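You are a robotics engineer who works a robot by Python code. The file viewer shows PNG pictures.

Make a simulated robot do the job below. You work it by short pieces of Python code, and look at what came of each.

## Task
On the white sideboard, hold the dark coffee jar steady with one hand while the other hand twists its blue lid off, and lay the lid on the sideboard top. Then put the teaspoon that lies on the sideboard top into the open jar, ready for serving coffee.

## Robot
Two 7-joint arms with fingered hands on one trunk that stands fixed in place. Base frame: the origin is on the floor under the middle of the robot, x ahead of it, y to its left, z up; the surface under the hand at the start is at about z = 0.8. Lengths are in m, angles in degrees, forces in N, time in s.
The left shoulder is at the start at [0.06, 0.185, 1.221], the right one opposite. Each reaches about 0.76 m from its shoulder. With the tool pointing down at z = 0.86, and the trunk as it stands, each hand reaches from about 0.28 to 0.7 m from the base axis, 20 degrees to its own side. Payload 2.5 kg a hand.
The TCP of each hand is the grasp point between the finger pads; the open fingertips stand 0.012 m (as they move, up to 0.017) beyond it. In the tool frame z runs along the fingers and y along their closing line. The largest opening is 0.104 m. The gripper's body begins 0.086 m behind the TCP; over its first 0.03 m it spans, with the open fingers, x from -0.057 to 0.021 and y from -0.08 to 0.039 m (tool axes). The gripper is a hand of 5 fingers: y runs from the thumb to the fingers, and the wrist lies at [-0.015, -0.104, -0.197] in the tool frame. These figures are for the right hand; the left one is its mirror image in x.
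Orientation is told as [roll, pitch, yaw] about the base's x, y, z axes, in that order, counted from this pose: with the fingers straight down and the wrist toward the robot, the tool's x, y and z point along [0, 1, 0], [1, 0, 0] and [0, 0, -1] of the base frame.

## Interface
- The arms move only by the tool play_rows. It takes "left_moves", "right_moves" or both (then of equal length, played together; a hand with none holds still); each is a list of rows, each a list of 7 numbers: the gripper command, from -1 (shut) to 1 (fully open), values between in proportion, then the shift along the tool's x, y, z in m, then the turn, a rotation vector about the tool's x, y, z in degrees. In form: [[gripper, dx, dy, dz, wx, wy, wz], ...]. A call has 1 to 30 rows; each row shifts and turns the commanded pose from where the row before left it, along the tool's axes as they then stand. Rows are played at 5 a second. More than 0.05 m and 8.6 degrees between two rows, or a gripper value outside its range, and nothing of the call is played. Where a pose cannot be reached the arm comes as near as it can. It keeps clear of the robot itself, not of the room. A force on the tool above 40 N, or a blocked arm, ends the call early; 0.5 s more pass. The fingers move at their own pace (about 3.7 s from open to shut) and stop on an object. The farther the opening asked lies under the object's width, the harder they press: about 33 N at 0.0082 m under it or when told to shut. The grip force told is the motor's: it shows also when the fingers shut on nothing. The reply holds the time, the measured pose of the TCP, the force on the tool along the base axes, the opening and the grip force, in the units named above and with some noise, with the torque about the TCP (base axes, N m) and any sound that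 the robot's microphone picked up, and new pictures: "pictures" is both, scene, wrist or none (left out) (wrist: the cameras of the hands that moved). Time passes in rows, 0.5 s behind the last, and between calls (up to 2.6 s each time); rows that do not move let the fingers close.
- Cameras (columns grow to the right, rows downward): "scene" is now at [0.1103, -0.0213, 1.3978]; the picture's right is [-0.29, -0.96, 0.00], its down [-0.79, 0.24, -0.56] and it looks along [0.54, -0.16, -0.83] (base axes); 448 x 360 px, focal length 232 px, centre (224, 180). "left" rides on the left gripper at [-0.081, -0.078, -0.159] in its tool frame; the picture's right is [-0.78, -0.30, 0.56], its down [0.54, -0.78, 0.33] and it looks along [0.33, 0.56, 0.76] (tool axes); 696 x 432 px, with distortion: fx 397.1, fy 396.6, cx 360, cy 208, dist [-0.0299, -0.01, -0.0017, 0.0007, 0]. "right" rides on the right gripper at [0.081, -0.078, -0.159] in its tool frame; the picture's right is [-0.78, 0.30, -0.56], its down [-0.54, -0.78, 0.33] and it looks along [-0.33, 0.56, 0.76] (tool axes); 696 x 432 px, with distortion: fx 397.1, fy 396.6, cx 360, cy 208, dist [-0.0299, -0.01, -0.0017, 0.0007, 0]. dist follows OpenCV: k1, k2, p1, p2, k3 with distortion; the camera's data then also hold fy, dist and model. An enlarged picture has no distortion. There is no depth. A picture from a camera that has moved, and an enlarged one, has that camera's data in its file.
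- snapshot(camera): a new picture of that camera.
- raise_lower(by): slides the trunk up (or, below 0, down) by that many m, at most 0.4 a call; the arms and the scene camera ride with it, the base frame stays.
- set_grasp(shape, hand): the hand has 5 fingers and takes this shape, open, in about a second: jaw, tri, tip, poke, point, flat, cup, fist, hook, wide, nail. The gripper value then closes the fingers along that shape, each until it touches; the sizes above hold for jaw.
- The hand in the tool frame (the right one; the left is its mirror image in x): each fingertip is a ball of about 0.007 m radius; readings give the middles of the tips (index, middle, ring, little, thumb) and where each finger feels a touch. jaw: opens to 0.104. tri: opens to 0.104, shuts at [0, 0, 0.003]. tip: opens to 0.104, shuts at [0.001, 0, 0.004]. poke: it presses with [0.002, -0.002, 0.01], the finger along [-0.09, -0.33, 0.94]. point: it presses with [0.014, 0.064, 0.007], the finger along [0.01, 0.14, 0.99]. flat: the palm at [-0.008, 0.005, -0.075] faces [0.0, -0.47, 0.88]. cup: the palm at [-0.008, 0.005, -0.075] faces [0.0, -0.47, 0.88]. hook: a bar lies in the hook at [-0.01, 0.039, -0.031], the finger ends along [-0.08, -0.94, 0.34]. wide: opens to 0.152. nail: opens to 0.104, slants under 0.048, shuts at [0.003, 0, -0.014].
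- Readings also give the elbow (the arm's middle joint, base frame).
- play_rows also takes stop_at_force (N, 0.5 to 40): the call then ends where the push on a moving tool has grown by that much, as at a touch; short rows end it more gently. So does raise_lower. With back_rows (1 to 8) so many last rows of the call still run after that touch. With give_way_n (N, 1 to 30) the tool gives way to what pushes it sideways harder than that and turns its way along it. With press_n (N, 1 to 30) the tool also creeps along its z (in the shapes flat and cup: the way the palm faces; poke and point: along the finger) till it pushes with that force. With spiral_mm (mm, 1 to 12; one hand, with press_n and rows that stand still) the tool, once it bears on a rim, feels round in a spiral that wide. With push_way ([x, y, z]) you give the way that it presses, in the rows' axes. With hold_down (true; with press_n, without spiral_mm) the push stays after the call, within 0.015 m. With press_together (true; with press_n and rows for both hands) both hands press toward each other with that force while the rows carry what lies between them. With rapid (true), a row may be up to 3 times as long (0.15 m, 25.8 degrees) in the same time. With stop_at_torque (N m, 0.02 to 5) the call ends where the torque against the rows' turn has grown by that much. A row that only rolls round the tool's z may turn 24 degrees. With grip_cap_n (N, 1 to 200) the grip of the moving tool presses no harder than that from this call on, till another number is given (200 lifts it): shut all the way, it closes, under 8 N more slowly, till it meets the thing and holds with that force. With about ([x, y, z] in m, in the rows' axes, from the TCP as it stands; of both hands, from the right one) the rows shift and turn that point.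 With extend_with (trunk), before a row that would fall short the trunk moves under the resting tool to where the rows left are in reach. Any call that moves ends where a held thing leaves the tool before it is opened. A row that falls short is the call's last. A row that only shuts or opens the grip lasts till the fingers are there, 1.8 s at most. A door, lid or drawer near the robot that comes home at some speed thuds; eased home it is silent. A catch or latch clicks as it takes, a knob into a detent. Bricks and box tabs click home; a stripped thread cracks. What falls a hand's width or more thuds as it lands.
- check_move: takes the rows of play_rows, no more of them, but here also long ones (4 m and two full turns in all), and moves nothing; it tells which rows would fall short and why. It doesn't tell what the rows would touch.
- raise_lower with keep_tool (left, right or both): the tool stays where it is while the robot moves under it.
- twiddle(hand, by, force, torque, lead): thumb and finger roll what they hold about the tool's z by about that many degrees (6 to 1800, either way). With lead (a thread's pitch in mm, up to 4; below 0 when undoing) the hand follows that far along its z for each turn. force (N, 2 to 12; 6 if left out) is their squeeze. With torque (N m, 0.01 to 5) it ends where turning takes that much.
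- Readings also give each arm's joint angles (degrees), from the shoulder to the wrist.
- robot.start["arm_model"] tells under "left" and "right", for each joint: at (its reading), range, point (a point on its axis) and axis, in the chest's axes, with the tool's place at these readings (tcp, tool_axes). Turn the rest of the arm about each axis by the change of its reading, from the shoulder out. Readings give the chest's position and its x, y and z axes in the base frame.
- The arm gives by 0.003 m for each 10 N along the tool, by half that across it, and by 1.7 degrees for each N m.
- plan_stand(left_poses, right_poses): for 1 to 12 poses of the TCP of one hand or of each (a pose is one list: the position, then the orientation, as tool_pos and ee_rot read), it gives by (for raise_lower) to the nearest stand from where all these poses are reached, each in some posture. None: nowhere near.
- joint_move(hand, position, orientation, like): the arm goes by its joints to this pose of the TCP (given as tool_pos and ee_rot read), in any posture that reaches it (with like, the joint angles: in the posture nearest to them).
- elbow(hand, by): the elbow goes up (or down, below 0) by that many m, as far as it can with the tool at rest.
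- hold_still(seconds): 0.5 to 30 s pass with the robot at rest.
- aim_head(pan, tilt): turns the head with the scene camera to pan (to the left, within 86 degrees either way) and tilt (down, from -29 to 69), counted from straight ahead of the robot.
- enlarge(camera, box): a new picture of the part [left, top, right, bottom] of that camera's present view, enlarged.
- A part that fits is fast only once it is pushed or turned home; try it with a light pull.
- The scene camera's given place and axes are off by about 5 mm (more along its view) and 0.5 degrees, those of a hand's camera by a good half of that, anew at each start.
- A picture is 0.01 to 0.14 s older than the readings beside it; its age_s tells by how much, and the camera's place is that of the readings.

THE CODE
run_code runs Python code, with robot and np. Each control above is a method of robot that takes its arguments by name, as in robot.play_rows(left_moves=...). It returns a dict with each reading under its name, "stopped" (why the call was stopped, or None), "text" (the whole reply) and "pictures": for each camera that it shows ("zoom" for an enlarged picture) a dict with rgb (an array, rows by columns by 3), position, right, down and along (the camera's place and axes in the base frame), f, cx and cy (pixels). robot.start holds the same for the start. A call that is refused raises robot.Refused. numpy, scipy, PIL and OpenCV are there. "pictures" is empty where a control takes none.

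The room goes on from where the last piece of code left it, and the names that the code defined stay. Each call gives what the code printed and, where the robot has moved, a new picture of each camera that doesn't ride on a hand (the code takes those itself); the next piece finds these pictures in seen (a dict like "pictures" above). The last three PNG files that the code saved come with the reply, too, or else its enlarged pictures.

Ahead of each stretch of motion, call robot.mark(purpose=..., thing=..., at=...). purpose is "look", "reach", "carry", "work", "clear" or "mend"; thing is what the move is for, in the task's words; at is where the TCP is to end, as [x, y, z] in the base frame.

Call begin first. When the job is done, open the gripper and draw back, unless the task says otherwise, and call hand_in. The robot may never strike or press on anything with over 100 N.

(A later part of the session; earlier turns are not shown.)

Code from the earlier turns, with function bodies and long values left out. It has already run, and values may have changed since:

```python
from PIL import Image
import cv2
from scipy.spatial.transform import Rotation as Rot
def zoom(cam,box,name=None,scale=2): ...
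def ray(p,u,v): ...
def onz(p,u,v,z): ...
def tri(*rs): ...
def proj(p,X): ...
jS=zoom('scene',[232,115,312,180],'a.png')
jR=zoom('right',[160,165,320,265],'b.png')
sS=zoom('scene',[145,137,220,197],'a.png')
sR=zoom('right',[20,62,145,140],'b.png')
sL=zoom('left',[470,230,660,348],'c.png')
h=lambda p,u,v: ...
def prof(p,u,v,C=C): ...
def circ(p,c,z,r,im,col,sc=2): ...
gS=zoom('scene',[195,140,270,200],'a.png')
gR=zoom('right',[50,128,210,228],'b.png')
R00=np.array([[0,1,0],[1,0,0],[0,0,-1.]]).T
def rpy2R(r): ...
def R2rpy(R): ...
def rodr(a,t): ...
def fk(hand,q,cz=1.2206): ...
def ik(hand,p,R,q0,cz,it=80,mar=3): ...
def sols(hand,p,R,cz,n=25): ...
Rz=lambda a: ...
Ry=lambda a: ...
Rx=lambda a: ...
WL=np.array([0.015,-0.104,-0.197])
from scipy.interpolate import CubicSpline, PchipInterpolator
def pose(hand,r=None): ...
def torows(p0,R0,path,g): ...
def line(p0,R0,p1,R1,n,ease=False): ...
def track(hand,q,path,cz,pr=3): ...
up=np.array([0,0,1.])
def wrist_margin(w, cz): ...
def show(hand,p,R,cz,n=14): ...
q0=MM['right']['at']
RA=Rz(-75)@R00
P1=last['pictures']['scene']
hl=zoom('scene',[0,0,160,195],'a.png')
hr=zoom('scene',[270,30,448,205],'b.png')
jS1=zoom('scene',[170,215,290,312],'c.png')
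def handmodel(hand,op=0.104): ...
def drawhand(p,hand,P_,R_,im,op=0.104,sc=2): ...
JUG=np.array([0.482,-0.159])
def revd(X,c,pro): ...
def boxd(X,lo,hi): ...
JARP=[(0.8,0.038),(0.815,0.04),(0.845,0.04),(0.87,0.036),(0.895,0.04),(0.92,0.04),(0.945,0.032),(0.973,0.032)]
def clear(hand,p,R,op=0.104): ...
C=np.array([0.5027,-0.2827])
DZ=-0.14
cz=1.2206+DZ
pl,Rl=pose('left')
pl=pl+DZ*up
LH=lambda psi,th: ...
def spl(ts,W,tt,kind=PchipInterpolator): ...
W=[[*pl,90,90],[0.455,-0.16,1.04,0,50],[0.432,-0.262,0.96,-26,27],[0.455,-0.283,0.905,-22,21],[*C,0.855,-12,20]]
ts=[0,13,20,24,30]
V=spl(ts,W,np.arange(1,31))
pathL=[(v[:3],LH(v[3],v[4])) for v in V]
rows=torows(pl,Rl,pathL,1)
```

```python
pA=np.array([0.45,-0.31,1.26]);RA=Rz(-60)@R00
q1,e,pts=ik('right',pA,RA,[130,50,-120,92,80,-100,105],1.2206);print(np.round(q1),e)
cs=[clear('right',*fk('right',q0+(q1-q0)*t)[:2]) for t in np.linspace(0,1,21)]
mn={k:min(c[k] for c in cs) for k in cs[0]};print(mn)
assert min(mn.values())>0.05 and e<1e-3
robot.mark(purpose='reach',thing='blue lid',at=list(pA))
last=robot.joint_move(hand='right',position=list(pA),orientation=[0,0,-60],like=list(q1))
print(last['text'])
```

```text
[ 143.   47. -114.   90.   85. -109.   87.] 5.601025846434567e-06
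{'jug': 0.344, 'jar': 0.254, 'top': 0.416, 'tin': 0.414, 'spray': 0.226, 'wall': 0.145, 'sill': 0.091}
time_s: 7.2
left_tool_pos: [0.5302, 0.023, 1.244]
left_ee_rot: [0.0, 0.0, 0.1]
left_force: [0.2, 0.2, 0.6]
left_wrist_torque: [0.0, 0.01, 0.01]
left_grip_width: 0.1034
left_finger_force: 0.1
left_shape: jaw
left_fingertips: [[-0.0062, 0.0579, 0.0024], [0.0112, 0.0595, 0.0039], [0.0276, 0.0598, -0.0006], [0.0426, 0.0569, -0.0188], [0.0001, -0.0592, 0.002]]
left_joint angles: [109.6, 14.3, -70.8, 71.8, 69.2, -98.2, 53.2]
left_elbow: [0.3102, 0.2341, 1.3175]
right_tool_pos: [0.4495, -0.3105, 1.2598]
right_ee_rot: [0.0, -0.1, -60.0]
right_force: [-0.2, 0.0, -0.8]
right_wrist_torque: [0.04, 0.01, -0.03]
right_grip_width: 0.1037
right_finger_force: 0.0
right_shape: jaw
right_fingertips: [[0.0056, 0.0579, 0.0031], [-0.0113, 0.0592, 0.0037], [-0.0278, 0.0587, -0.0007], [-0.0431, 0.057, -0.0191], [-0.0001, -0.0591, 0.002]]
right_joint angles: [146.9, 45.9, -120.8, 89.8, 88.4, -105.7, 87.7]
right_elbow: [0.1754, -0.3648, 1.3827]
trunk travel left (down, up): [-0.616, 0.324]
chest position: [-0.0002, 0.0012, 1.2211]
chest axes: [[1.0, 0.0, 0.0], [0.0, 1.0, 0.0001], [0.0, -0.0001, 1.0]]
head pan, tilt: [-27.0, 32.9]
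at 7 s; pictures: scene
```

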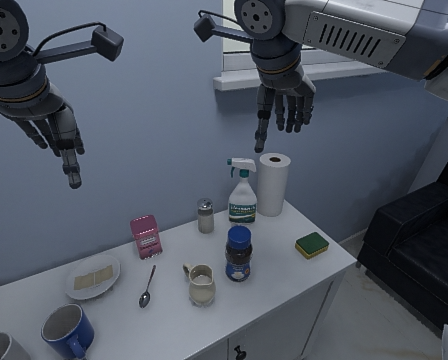

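```python
def st(r,hands=('left','right'),tips=False):
    global last;last=r
    print('t',r['time_s'],'stopped',r['stopped'],'chest',r['chest position'][2])
    for hd in hands:
        print(hd,r[hd+'_tool_pos'],r[hd+'_ee_rot'],'F',r[hd+'_force'],'T',r[hd+'_wrist_torque'],'w',r[hd+'_grip_width'],'gf',r[hd+'_finger_force'],'q',r[hd+'_joint angles'],'elb',r[hd+'_elbow'])
        if tips: print('   tips',r[hd+'_fingertips'])
    known=set(robot.start.keys())
    for k,v in r.items():
        if k not in known: print('  ',k,':',v)
    for ln in r['text'].split('\n'):
        if ln.split(':')[0] not in r: print('  >>',ln)
    return r
robot.mark(purpose='reach',thing='coffee jar and its blue lid',at=[0.45,-0.31,1.12])
st(robot.set_grasp(shape='tri',hand='right'),['right'],True)
st(robot.raise_lower(by=-0.14))
R1=robot.snapshot(camera='right')['pictures']['right'];L1=robot.snapshot(camera='left')['pictures']['left']
Image.fromarray(R1['rgb']).save('a.png');Image.fromarray(L1['rgb']).save('b.png')
```

```text
t 8.2 stopped None chest 1.2211
right [0.4493, -0.3106, 1.2593] [-0.1, -0.1, -60.0] F [0.2, -0.5, -0.4] T [-0.01, 0.01, -0.01] w 0.1023 gf 0.1 q [146.9, 46.0, -120.9, 89.9, 88.4, -105.7, 87.7] elb [0.1804, -0.3676, 1.3825]
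   tips [[0.0085, 0.0585, 0.0033], [-0.0085, 0.0591, 0.004], [-0.0254, -0.0073, -0.0533], [-0.0358, -0.0096, -0.056], [-0.0001, -0.0591, 0.002]]
t 10.4 stopped None chest 1.0807
left [0.5306, 0.023, 1.1067] [-0.1, 0.0, 0.1] F [0.3, 0.6, -0.8] T [0.0, -0.01, 0.0] w 0.1034 gf 0.1 q [109.3, 14.1, -70.1, 71.6, 68.7, -98.6, 53.0] elb [0.309, 0.2317, 1.1737]
right [0.4497, -0.3107, 1.121] [0.0, -0.1, -60.0] F [0.4, 0.2, -0.1] T [0.0, 0.0, -0.01] w 0.1022 gf 0.1 q [147.0, 45.9, -120.7, 89.7, 88.4, -105.8, 87.5] elb [0.1759, -0.367, 1.2428]
at 10 s; pictures: scene, a.png, b.png
```

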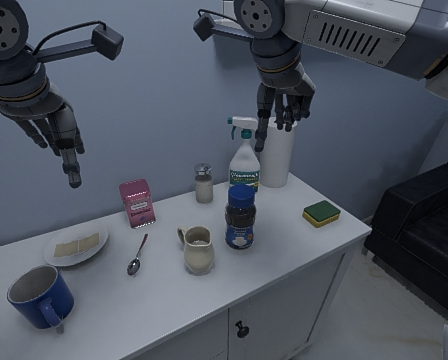

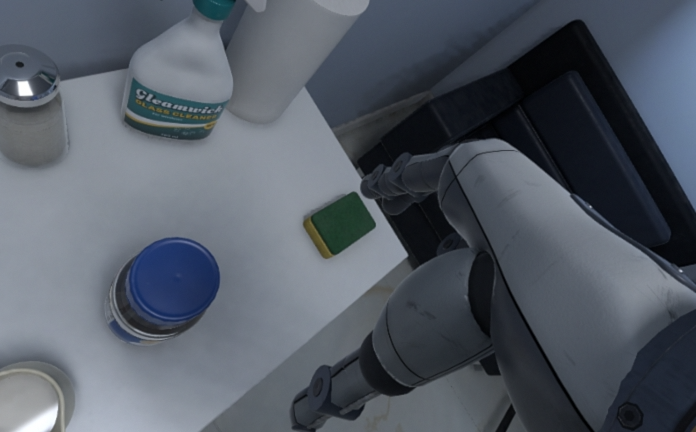

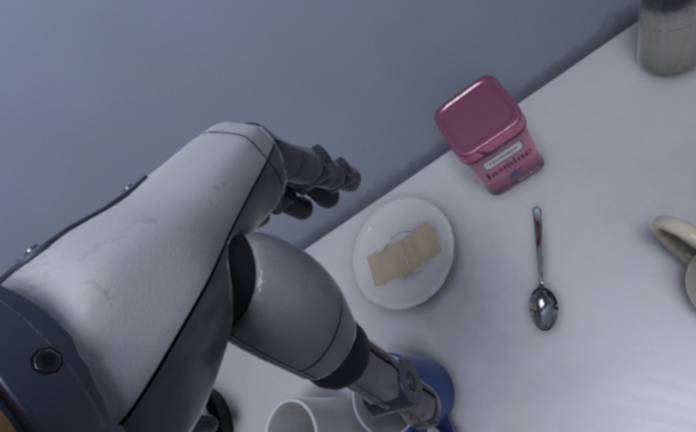

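```python
jR1=zoom('right',[70,230,260,350],'a.png')
jS2=zoom('scene',[165,178,290,280],'b.png')
sL1=zoom('left',[430,198,655,338],'c.png')
sS2=zoom('scene',[100,225,175,285])
```

```text
at 10 s; pictures: a.png, b.png, c.png
```

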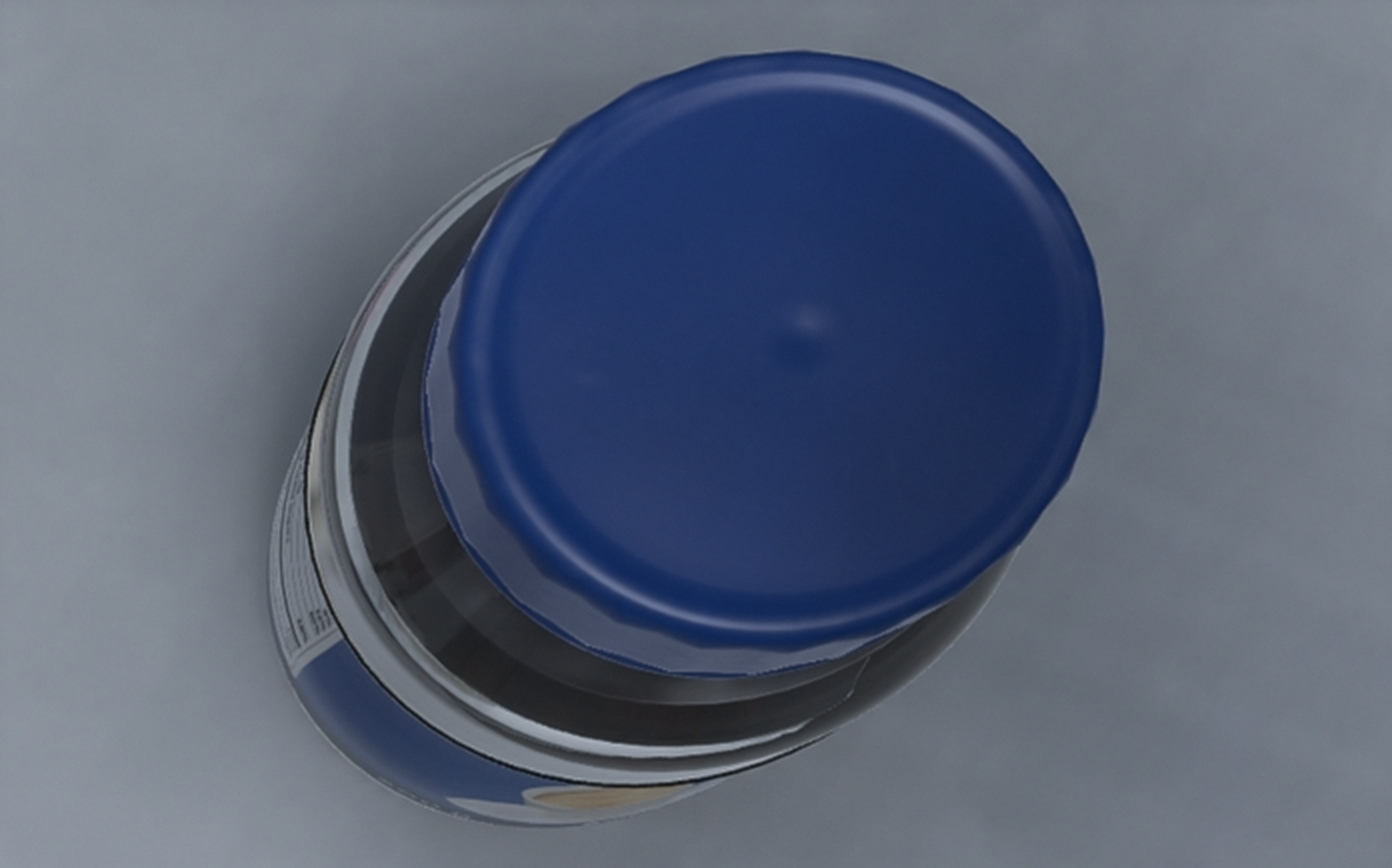

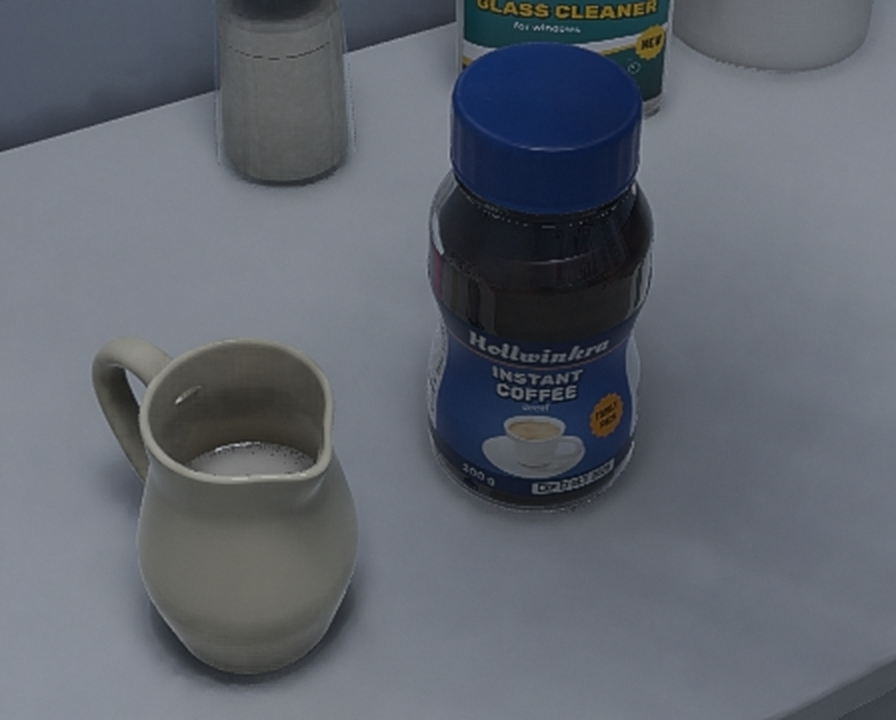

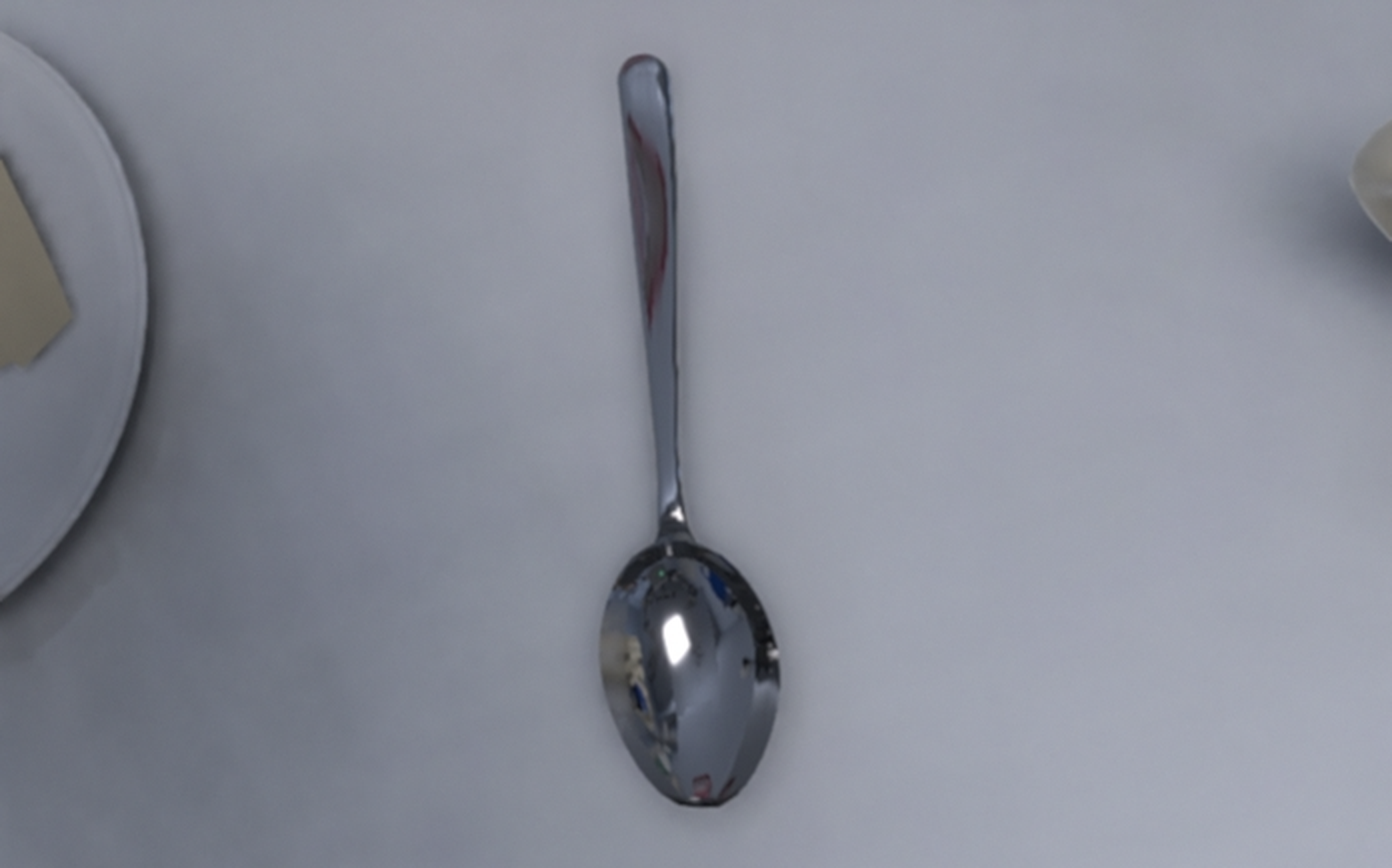

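```python
from scipy.optimize import least_squares
OBS=[]
def ob(cam,p,**pts):
    for k,(u,v) in pts.items(): OBS.append((cam,p,k,(u+.5)/2-.5,(v+.5)/2-.5))
ob('scene',sS,end=(528,172),tip=(394,568),neck=(441,408));ob('right',sR,end=(1256,318),tip=(139,547),neck=(578,450));ob('left',sL,end=(623,68),tip=(695,791),neck=(662,515));ob('left',sL1,end=(642,54),tip=(701,807),neck=(672,515))
ob('scene',jS,lid=(492,160),fam=(495,586),cup=(394,591));ob('right',jR,lid=(820,296),fam=(494,768),cup=(360,650));ob('right',jR1,lid=(799,335))
ob('scene',jS1,lid=(519,135),fam=(574,415),cup=(505,431),spout=(304,513));ob('scene',jS2,lid=(547,95),fam=(606,415),cup=(534,430),spout=(319,472))
ob('scene',gS,spout=(552,386));ob('right',gR,spout=(688,662))
def ba():
    global CAL,PTS
    names=sorted({o[2] for o in OBS});cams=['scene','left','right']
    X0=[tri(*[ray(o[1],o[3],o[4]) for o in OBS if o[2]==n])[0] for n in names]
    def res(x):
        r=[]
        for cam,p,n,u,v in OBS:
            c=x[6*cams.index(cam):][:6];X=x[18+3*names.index(n):][:3]
            M=np.array([p['right'],p['down'],p['along']]);Y=Rot.from_rotvec(c[3:]).inv().apply(M@(X-p['position'])-c[:3])
            d=M@ray(p,u,v)[1];r+=list(np.cross(Y,d)/0.0007)
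        for i,s in enumerate((1,.6,.6)): r+=list(x[6*i:6*i+3]/(np.array([.004,.004,.007])*s))+list(x[6*i+3:6*i+6]/(0.007*s))
        return np.array(r)
    s=least_squares(res,np.r_[np.zeros(18),np.ravel(X0)]);cov=np.sqrt(np.diag(np.linalg.inv(s.jac.T@s.jac)))
    CAL={c:s.x[6*i:6*i+6] for i,c in enumerate(cams)};PTS={n:s.x[18+3*i:21+3*i] for i,n in enumerate(names)}
    print('cost',s.cost,len(OBS));[print(c,v) for c,v in CAL.items()];[print(n,PTS[n],cov[18+3*i:21+3*i]) for i,n in enumerate(names)]
def fix(cam,p):
    c=CAL[cam];M=np.array([p['right'],p['down'],p['along']]);q=dict(p);q['position']=p['position']+M.T@c[:3]
    M2=Rot.from_rotvec(c[3:]).inv().as_matrix()@M;q['right'],q['down'],q['along']=M2;return q
ba()
C=PTS['lid'][:2]
for p,n in((fix('scene',jS2),'a.png'),(fix('right',jR1),'b.png')):
    im=cv2.resize(p['rgb'],None,fx=2,fy=2,interpolation=cv2.INTER_CUBIC);zt=PTS['lid'][2]
    circ(p,C,zt-0.002,0.0315,im,(255,0,0));circ(p,C,zt-0.026,0.0315,im,(255,255,0));circ(p,C,0.802,0.035,im,(0,255,0))
    Image.fromarray(im).save(n)
```

```text
cost 19.620053515297815 29
scene [-0.0038 -0.0017  0.0047 -0.0003  0.0029  0.0023]
left [ 0.0008  0.0016 -0.002  -0.0023 -0.0075  0.0069]
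right [-0.0001 -0.0009 -0.0022  0.0042 -0.     -0.0036]
cup [ 0.4752 -0.2634  0.8476] [0.0016 0.0015 0.0033]
end [ 0.6443 -0.0601  0.8066] [0.003  0.0018 0.0047]
fam [ 0.4693 -0.2905  0.8473] [0.0016 0.0015 0.0033]
lid [ 0.5056 -0.2815  0.97  ] [0.0012 0.001  0.0026]
neck [ 0.5634 -0.0203  0.8163] [0.0025 0.0018 0.0044]
spout [ 0.4488 -0.1693  0.8998] [0.0015 0.0014 0.0032]
tip [0.519  0.001  0.8172] [0.0023 0.0019 0.0043]
at 10 s; pictures: a.png, b.png
```

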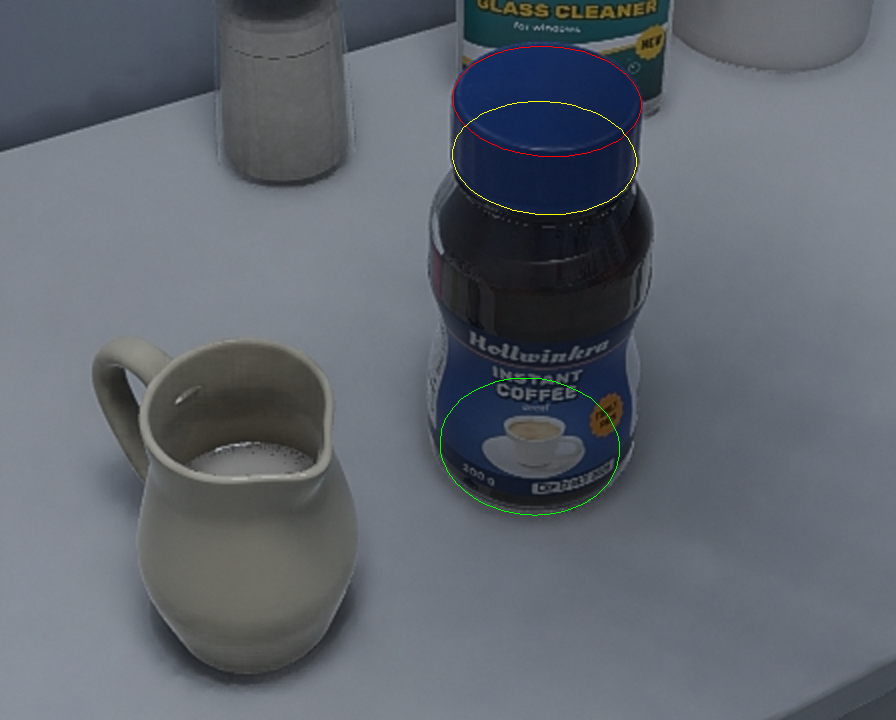

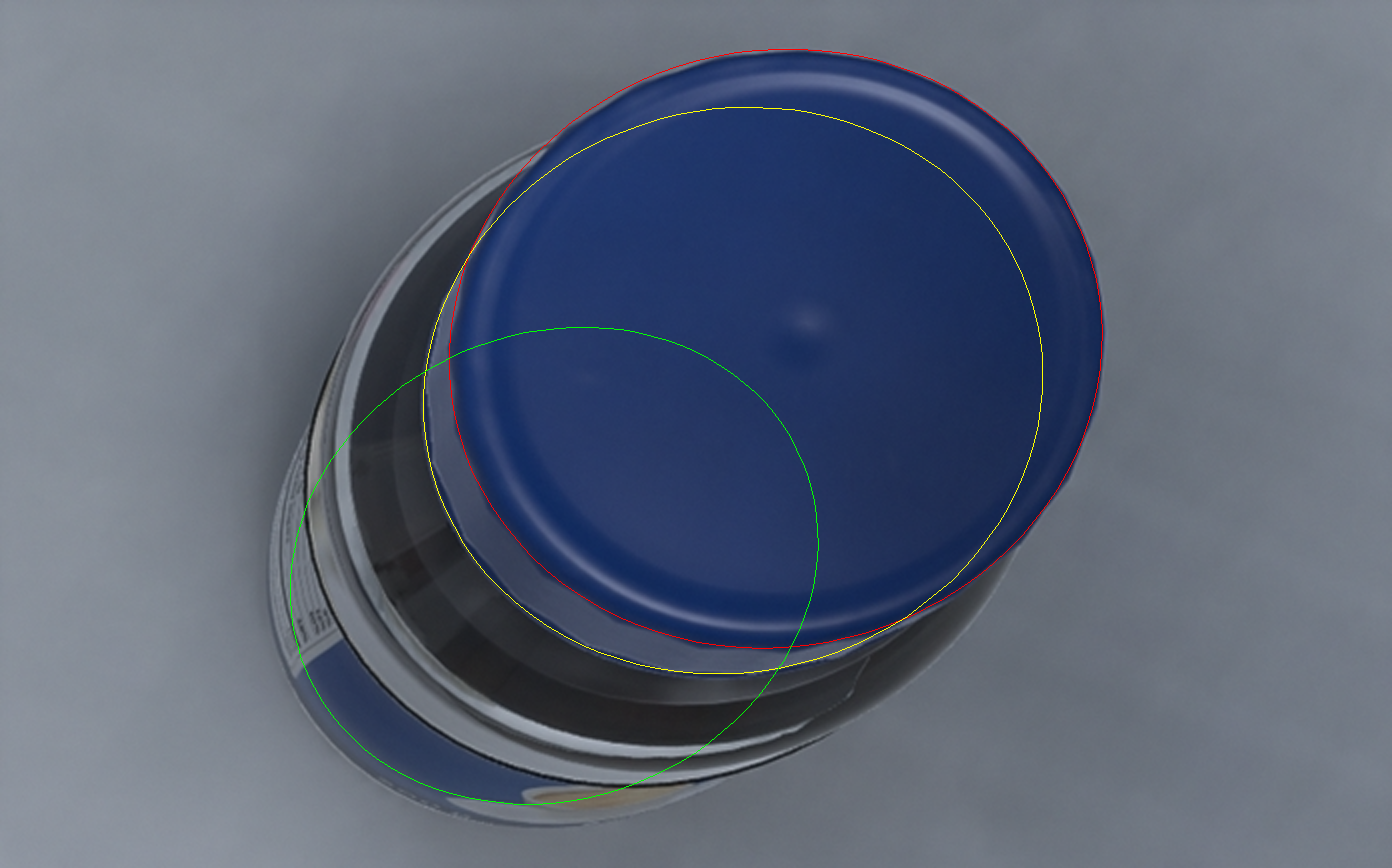

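```python
JUG=np.array([0.483,-0.157])
pl,Rl=pose('left');pr,Rr=pose('right')
W=[[*pl,90,90],[0.445,-0.15,1.015,0,50],[0.432,-0.255,0.955,-26,27],[0.445,-0.277,0.922,-24,22]]
V=spl([0,15,22,25],W,np.arange(1,26));pathL=[(v[:3],LH(v[3],v[4])) for v in V]
pathR=line(pr,Rr,np.r_[C,1.07],Rz(-70)@R00,25,True)
def hh(a,b,opl=0.104,opr=0.104):
    SL=handmodel('left',opl);SR=handmodel('right',opr);XL=a[0]+SL[:,:3]@a[1].T;XR=b[0]+SR[:,:3]@b[1].T
    return round(float((np.linalg.norm(XL[:,None]-XR,axis=2)-SL[:,3:4]-SR[:,3]).min()),3)
def minclear(hand,path,op=0.104):
    cs=[clear(hand,p,R,op) for p,R in path];return {k:min(c[k] for c in cs) for k in cs[0]}
print([hh(a,b) for a,b in zip(pathL,pathR)],minclear('left',pathL))
rl=torows(pl,Rl,pathL,1);rr=torows(pr,Rr,pathR,0.7)
print(np.linalg.norm(np.array(rl)[:,4:],axis=1).max())
V2=spl([0,4,10],[W[-1],[0.468,-0.2825,0.888,-20,20.5],[*C,0.855,-12,20]],np.arange(1,11));pathL2=[(v[:3],LH(v[3],v[4])) for v in V2]
print(minclear('left',pathL2))
tw=[(np.r_[C,0.961],Rz(a)@R00) for a in range(-70,91,20)]
print([hh(pathL2[-1],b,0.08,0.085) for b in tw])
pL=pathL[2::3]+pathL2[1::4]+[pathL2[-1]]*len(tw);pR=pathR[2::3]+[pathR[-1]]*3+tw
print(robot.check_move(left_moves=torows(pl,Rl,pL,1),right_moves=torows(pr,Rr,pR,0.7))['text'])
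```

```text
[0.093, 0.101, 0.101, 0.105, 0.112, 0.122, 0.134, 0.127, 0.108, 0.091, 0.076, 0.064, 0.05, 0.031, 0.018, 0.015, 0.026, 0.044, 0.061, 0.073, 0.082, 0.088, 0.094, 0.097, 0.101] {'jug': 0.033, 'jar': 0.019, 'top': 0.096, 'tin': 0.199, 'spray': 0.228, 'wall': 0.196, 'sill': 0.327}
7.918724284300067
{'jug': 0.022, 'jar': 0.007, 'top': 0.015, 'tin': 0.196, 'spray': 0.16, 'wall': 0.262, 'sill': 0.427}
[0.041, 0.03, 0.019, 0.016, 0.017, 0.019, 0.027, 0.034, 0.041]
every row is in reach
left fingertips at the last pose, as now bent (base frame): [[0.495, -0.338, 0.847], [0.501, -0.341, 0.863], [0.503, -0.342, 0.88], [0.491, -0.337, 0.901], [0.52, -0.224, 0.853]]
right fingertips at the last pose, as now bent (base frame): [[0.498, -0.222, 0.957], [0.515, -0.221, 0.956], [0.531, -0.288, 1.015], [0.542, -0.29, 1.021], [0.506, -0.34, 0.958]]
at 10 s; pictures: scene
```

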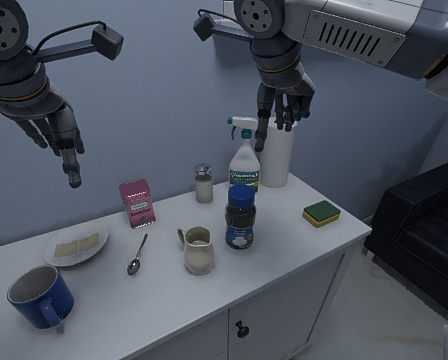

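```python
tt=np.arange(1,26)/25;s1=tt*tt*(3-2*tt);t2=np.clip((np.arange(1,26)-13)/12,0,1);s2=t2*t2*(3-2*t2)
pathR=[(np.r_[pr[:2]+(C-pr[:2])*a,pr[2]+(1.06-pr[2])*b],R) for a,b,(_,R) in zip(s1,s2,pathR)]
d=[hh(a,b) for a,b in zip(pathL,pathR)];print(min(d));assert min(d)>0.035
rr=torows(pr,Rr,pathR,0.7)
ck=robot.check_move(left_moves=rl,right_moves=rr)['text'];assert ck.startswith('every'),ck
robot.mark(purpose='reach',thing='coffee jar',at=[*C,0.855])
st(robot.play_rows(left_moves=rl,right_moves=rr,pictures='wrist'))
L2=last['pictures']['left'];R2=last['pictures']['right']
Image.fromarray(L2['rgb']).save('a.png');Image.fromarray(R2['rgb']).save('b.png')
z=zoom('scene',[130,150,300,290],'c.png')
```

```text
0.033
Traceback (most recent call last):
  File "code22", line 4, in <module>
    d=[hh(a,b) for a,b in zip(pathL,pathR)];print(min(d));assert min(d)>0.035
                                                                 ^^^^^^^^^^^^
AssertionError
at 10 s; pictures: none, as the robot has not moved
```

```python
W[1][2]=1.0;W[2][2]=0.95
V=spl([0,15,22,25],W,np.arange(1,26));pathL=[(v[:3],LH(v[3],v[4])) for v in V]
d=[hh(a,b) for a,b in zip(pathL,pathR)];mc=minclear('left',pathL);print(min(d),mc);assert min(d)>0.03 and mc['jug']>0.025
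rl=torows(pl,Rl,pathL,1);rr=torows(pr,Rr,pathR,0.7)
ck=robot.check_move(left_moves=rl,right_moves=rr)['text'];assert ck.startswith('every'),ck
robot.mark(purpose='reach',thing='coffee jar',at=[*C,0.855])
st(robot.play_rows(left_moves=rl,right_moves=rr,pictures='wrist'))
L2=last['pictures']['left'];R2=last['pictures']['right']
print(pathL[-1][0],R2rpy(pathL[-1][1]))
Image.fromarray(L2['rgb']).save('a.png');Image.fromarray(R2['rgb']).save('b.png')
z=zoom('scene',[130,150,300,290],'c.png')
```

```text
0.044 {'jug': 0.033, 'jar': 0.019, 'top': 0.096, 'tin': 0.193, 'spray': 0.228, 'wall': 0.196, 'sill': 0.334}
t 15.8 stopped None chest 1.0804
left [0.4448, -0.2774, 0.9199] [67.8, 0.0, -114.0] F [0.1, 0.4, -0.4] T [-0.01, -0.02, 0.01] w 0.1036 gf 0.0 q [71.7, -3.2, -87.1, 89.7, 19.5, -35.4, -20.4] elb [0.3112, 0.1482, 0.9974]
right [0.5068, -0.2797, 1.0586] [0.1, 0.0, -70.2] F [-0.6, 0.3, -0.7] T [0.0, 0.0, -0.01] w 0.0885 gf 0.1 q [133.5, 34.5, -122.5, 79.4, 88.4, -101.3, 101.1] elb [0.2348, -0.3255, 1.232]
   left joints allow a turn about the tool's z of : [70.0, -40.0]
   right joints allow a turn about the tool's z of : [40.0, -150.0]
[ 0.445 -0.277  0.922] [  68.    0. -114.]
at 16 s; pictures: scene, a.png, b.png, c.png
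```

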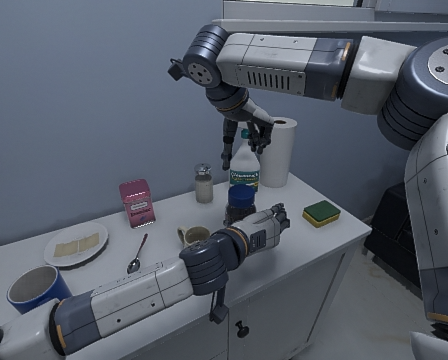

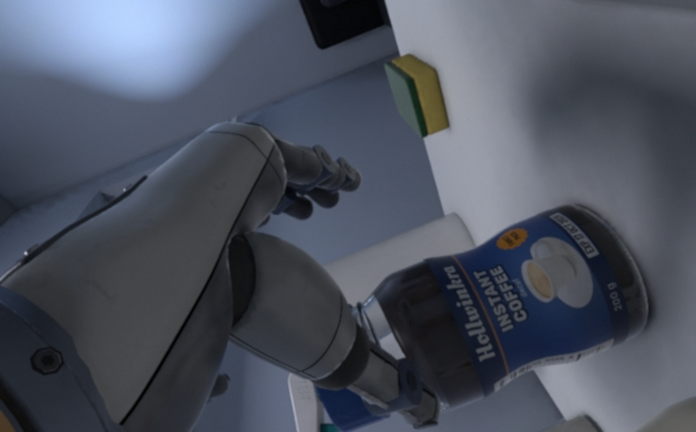

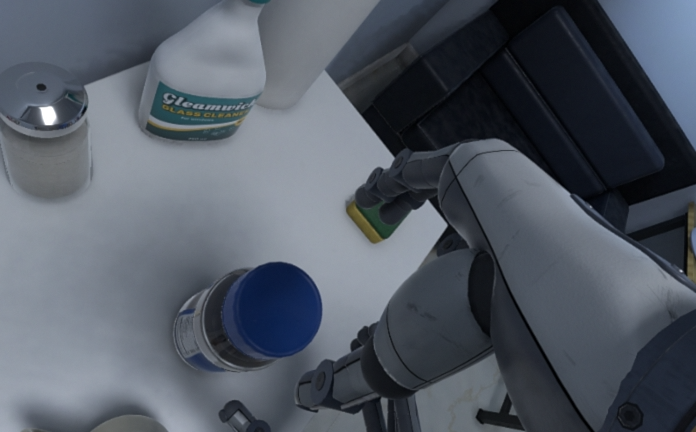

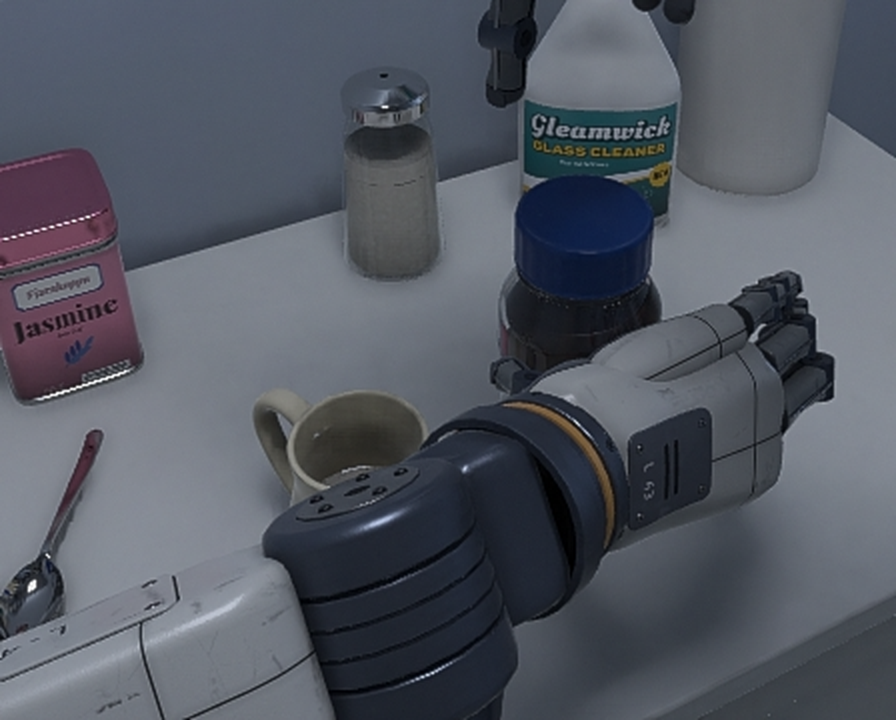

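```python
jL2=zoom('left',[300,190,690,432],'a.png')
jR2=zoom('right',[130,245,370,395],'b.png')
for cam,p in(('left',jL2),('right',jR2)): print({k:((proj(fix(cam,p),PTS[k])+.5)*2-.5).round() for k in('lid','fam','cup')})
```

```text
{'lid': array([[ 77., 645.]]), 'fam': array([[699., 187.]]), 'cup': array([[794., 327.]])}
{'lid': array([[898., 372.]]), 'fam': array([[772., 599.]]), 'cup': array([[625., 706.]])}
at 16 s; pictures: a.png, b.png
```

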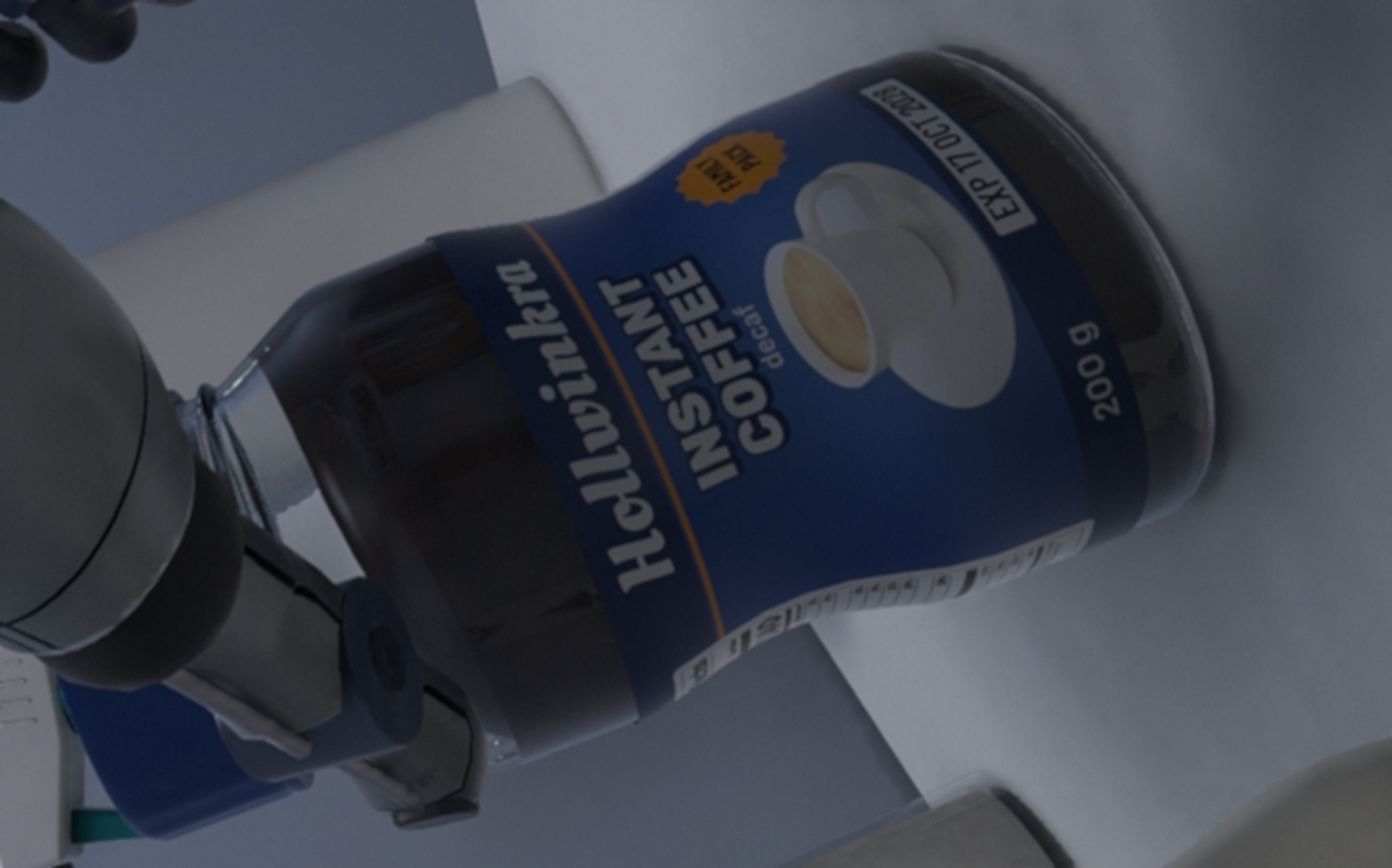

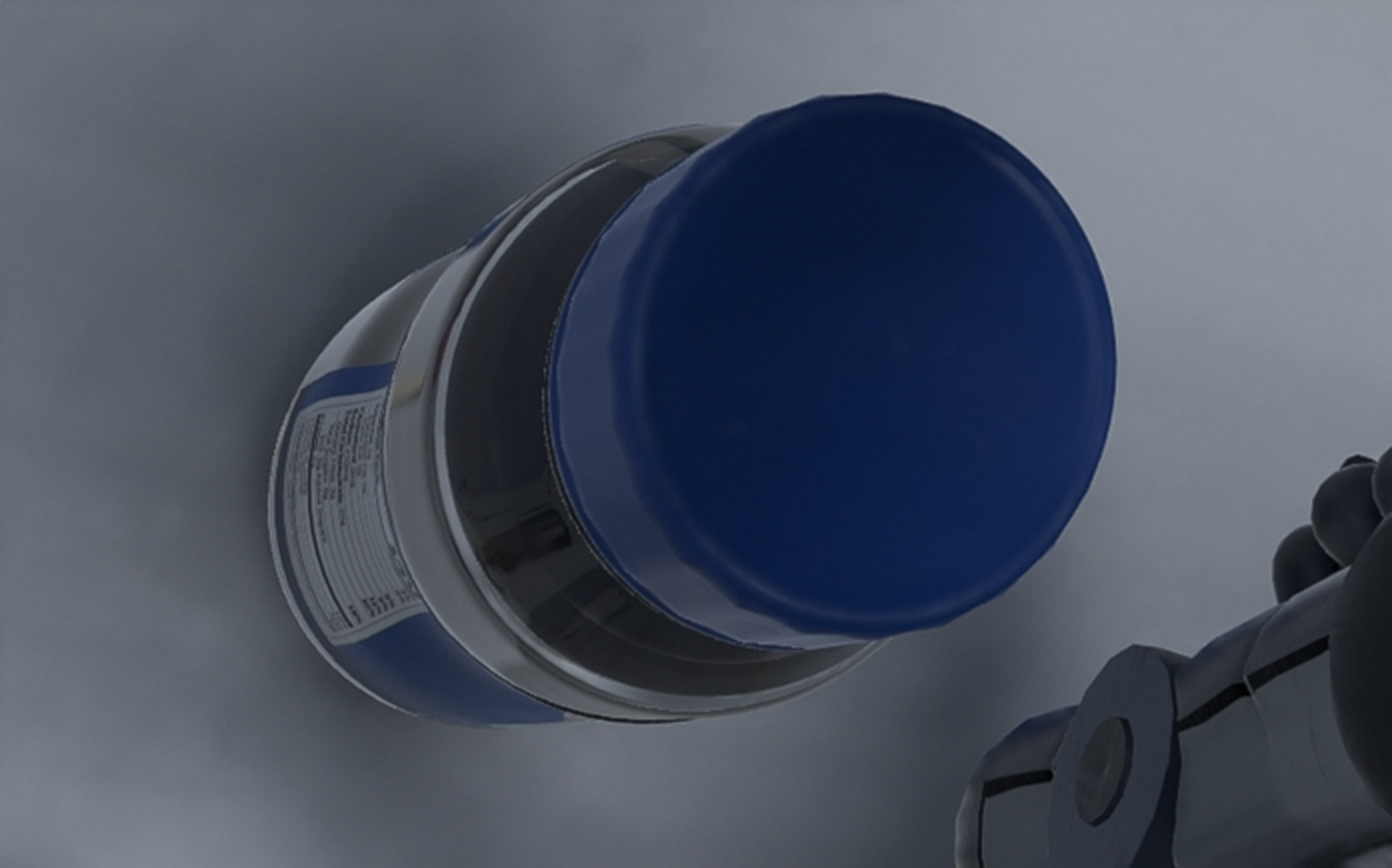

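```python
ob('left',jL2,fam=(731,168),cup=(826,311));ob('right',jR2,lid=(901,353))
ba();C=PTS['lid'][:2]
f=fix('left',jL2)
print([prof(f,*q,C=C) for q in [(215,392),(260,345),(305,292),(430,238),(525,222),(605,197),(700,137),(820,80),(930,50)]])
print([prof(f,*q,C=C) for q in [(150,838),(310,785),(520,762),(640,720),(720,668),(810,620),(930,600),(1090,548),(1190,500)]])
print('jug left',prof(f,1392,735,C=JUG),prof(f,1300,775,C=JUG))
```

```text
cost 23.461550459706793 32
scene [-0.0027  0.0011  0.0044  0.0001  0.0011  0.0011]
left [ 0.0007  0.0026 -0.0006 -0.0019 -0.0074  0.0063]
right [-0.0013  0.0007 -0.0018  0.0043  0.0007 -0.0031]
cup [ 0.4753 -0.2639  0.8433] [0.0012 0.0013 0.0016]
end [ 0.6461 -0.0593  0.8011] [0.0023 0.0012 0.0037]
fam [ 0.4697 -0.2913  0.8423] [0.0011 0.0014 0.0016]
lid [ 0.5055 -0.2819  0.9667] [0.0008 0.0008 0.0014]
neck [ 0.5645 -0.0192  0.8108] [0.0017 0.0011 0.0033]
spout [ 0.4485 -0.1693  0.896 ] [0.0013 0.0011 0.0023]
tip [0.5197 0.0022 0.8117] [0.0016 0.0011 0.0032]
[(0.9331, 0.0295), (0.9228, 0.0341), (0.9122, 0.0396), (0.8888, 0.0402), (0.8727, 0.0368), (0.8585, 0.0357), (0.8397, 0.0391), (0.8173, 0.0405), (0.7983, 0.0383)]
[(0.9667, 0.0315), (0.9399, 0.0327), (0.908, 0.0401), (0.8887, 0.0407), (0.8743, 0.038), (0.8587, 0.0364), (0.8413, 0.0397), (0.8166, 0.0409), (0.7998, 0.0398)]
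jug left (0.8297, 0.0354) (0.8391, 0.035)
at 16 s; pictures: none, as the robot has not moved
```

```python
pl,Rl=pose('left');pr,Rr=pose('right')
V2=spl([0,5,12],[[*pl,-24,22],[0.468,-0.2825,0.888,-20,20.5],[C[0]-0.001,C[1],0.8555,-12,20]],np.arange(1,13));pathL2=[(v[:3],LH(v[3],v[4])) for v in V2]
print(minclear('left',pathL2))
pathR=line(pr,Rr,np.r_[C,1.02],Rz(-78)@R00,12,True)
print(min(hh(a,b) for a,b in zip(pathL2,pathR)))
rl=torows(pl,Rl,pathL2,1);rr=torows(pr,Rr,pathR,0.7)
ck=robot.check_move(left_moves=rl,right_moves=rr)['text'];assert ck.startswith('every'),ck
robot.mark(purpose='reach',thing='coffee jar',at=list(pathL2[-1][0]))
st(robot.play_rows(left_moves=rl,right_moves=rr,pictures='wrist'))
Image.fromarray(last['pictures']['left']['rgb']).save('a.png');Image.fromarray(last['pictures']['right']['rgb']).save('b.png')
```

```text
{'jug': 0.022, 'jar': 0.008, 'top': 0.016, 'tin': 0.197, 'spray': 0.161, 'wall': 0.263, 'sill': 0.428}
0.087
t 18.7 stopped None chest 1.0809
left [0.5047, -0.2819, 0.8573] [70.1, -0.1, -101.9] F [0.4, -0.4, -0.4] T [0.02, 0.01, 0.01] w 0.1036 gf 0.1 q [60.1, -11.8, -85.6, 68.6, -2.5, -32.1, -11.7] elb [0.2838, 0.1129, 0.954]
right [0.5038, -0.2821, 1.0202] [0.0, 0.3, -77.6] F [0.8, 0.4, -1.1] T [-0.01, 0.01, 0.01] w 0.0885 gf 0.2 q [128.9, 34.4, -123.4, 80.5, 88.3, -101.9, 110.7] elb [0.2475, -0.3238, 1.2217]
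   left joints allow a turn about the tool's z of : [40.0, -10.0]
   right joints allow a turn about the tool's z of : [40.0, -170.0]
at 19 s; pictures: scene, a.png, b.png
```

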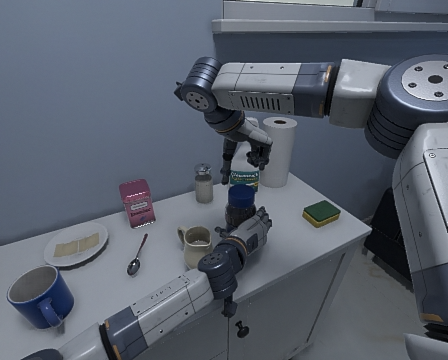

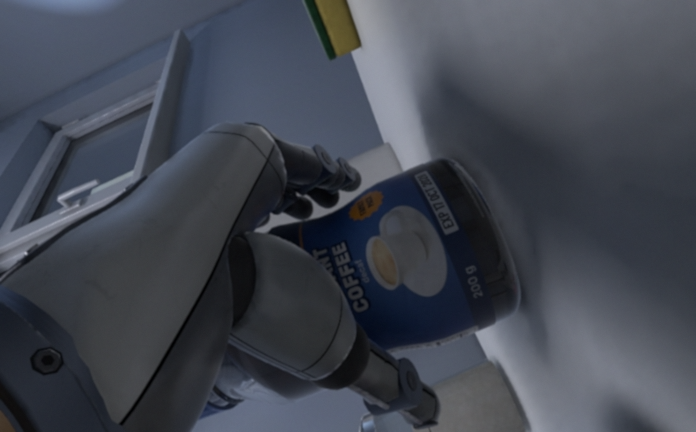

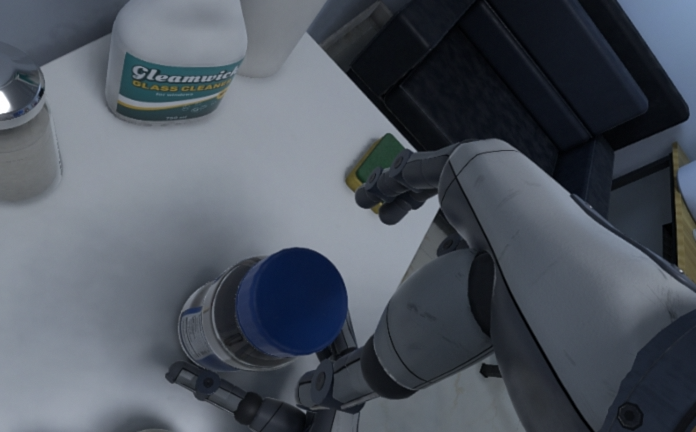

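```python
jR3=zoom('right',[160,230,400,380])
robot.mark(purpose='work',thing='hold the coffee jar steady',at=list(pose('left')[0]))
st(robot.play_rows(left_moves=[[-1,0,0,0,0,0,0]],pictures='wrist'),['left'],True)
Image.fromarray(last['pictures']['left']['rgb']).save('a.png')
jR4=zoom('right',[160,230,400,380])
def fitlid(p,cam,z,r=None,c0=None):
    # outer edge of the blue region on the side away from the camera = the lid's top edge
    f=fix(cam,p);im=cv2.GaussianBlur(p['rgb'].astype(np.float32),(0,0),1)
    m=(im[...,2]>1.7*im[...,0]+4).astype(np.uint8);cs,_=cv2.findContours(m,cv2.RETR_EXTERNAL,cv2.CHAIN_APPROX_NONE);c=max(cs,key=cv2.contourArea)[:,0]
    X=np.array([onz(f,u,v,z)[:2] for u,v in c[::3]]);c0=X.mean(0);d=c0-f['position'][:2];d/=np.linalg.norm(d)
    X=X[(X-c0)@d>-0.002]
    s=least_squares(lambda x:np.linalg.norm(X-x[:2],axis=1)-(r or x[2]),np.r_[c0,0.031],loss='soft_l1',f_scale=0.0003);return s.x
for p in(jR1,jR2,jR3,jR4):print(fitlid(p,'right',0.965),fitlid(p,'right',0.965,0.0316))
im=cv2.resize(jR4['rgb'],None,fx=2,fy=2);circ(fix('right',jR4),C,0.965,0.0316,im,(255,0,0));circ(fix('right',jR4),C,0.94,0.0316,im,(255,255,0));Image.fromarray(im).save('b.png')
```

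```text
t 21.0 stopped None chest 1.0811
left [0.5054, -0.2805, 0.8565] [70.3, 0.3, -101.9] F [-0.8, 0.9, 2.8] T [0.2, -0.06, 0.02] w 0.0619 gf 32.7 q [60.3, -11.8, -85.7, 68.7, -2.3, -32.3, -12.1] elb [0.2872, 0.1088, 0.9552]
   tips [[-0.0054, 0.0375, 0.0044], [0.0109, 0.0361, 0.0033], [0.0282, 0.0384, 0.0004], [0.044, 0.0439, -0.0113], [-0.0015, -0.0431, 0.0034]]
   left_mean force : [-0.36, -0.48, 0.86]
   left_touch : [[-0.0059, 0.0339, 0.0044], [0.0115, 0.0314, 0.0038], [0.0283, 0.0347, -0.0003], [0.0453, 0.0334, -0.0258], [-0.0014, -0.0374, 0.0033]]
   right_mean force : [-0.02, 0.05, 0.0]
   left joints allow a turn about the tool's z of : [40.0, -10.0]
[ 0.5047 -0.2812  0.0313] [ 0.5046 -0.2809  0.031 ]
[ 0.5071 -0.2819  0.0312] [ 0.5073 -0.2815  0.031 ]
[ 0.5063 -0.2806  0.0313] [ 0.5065 -0.2802  0.031 ]
[ 0.5091 -0.2746  0.0314] [ 0.5092 -0.2744  0.031 ]
at 21 s; pictures: scene, a.png, b.png
```

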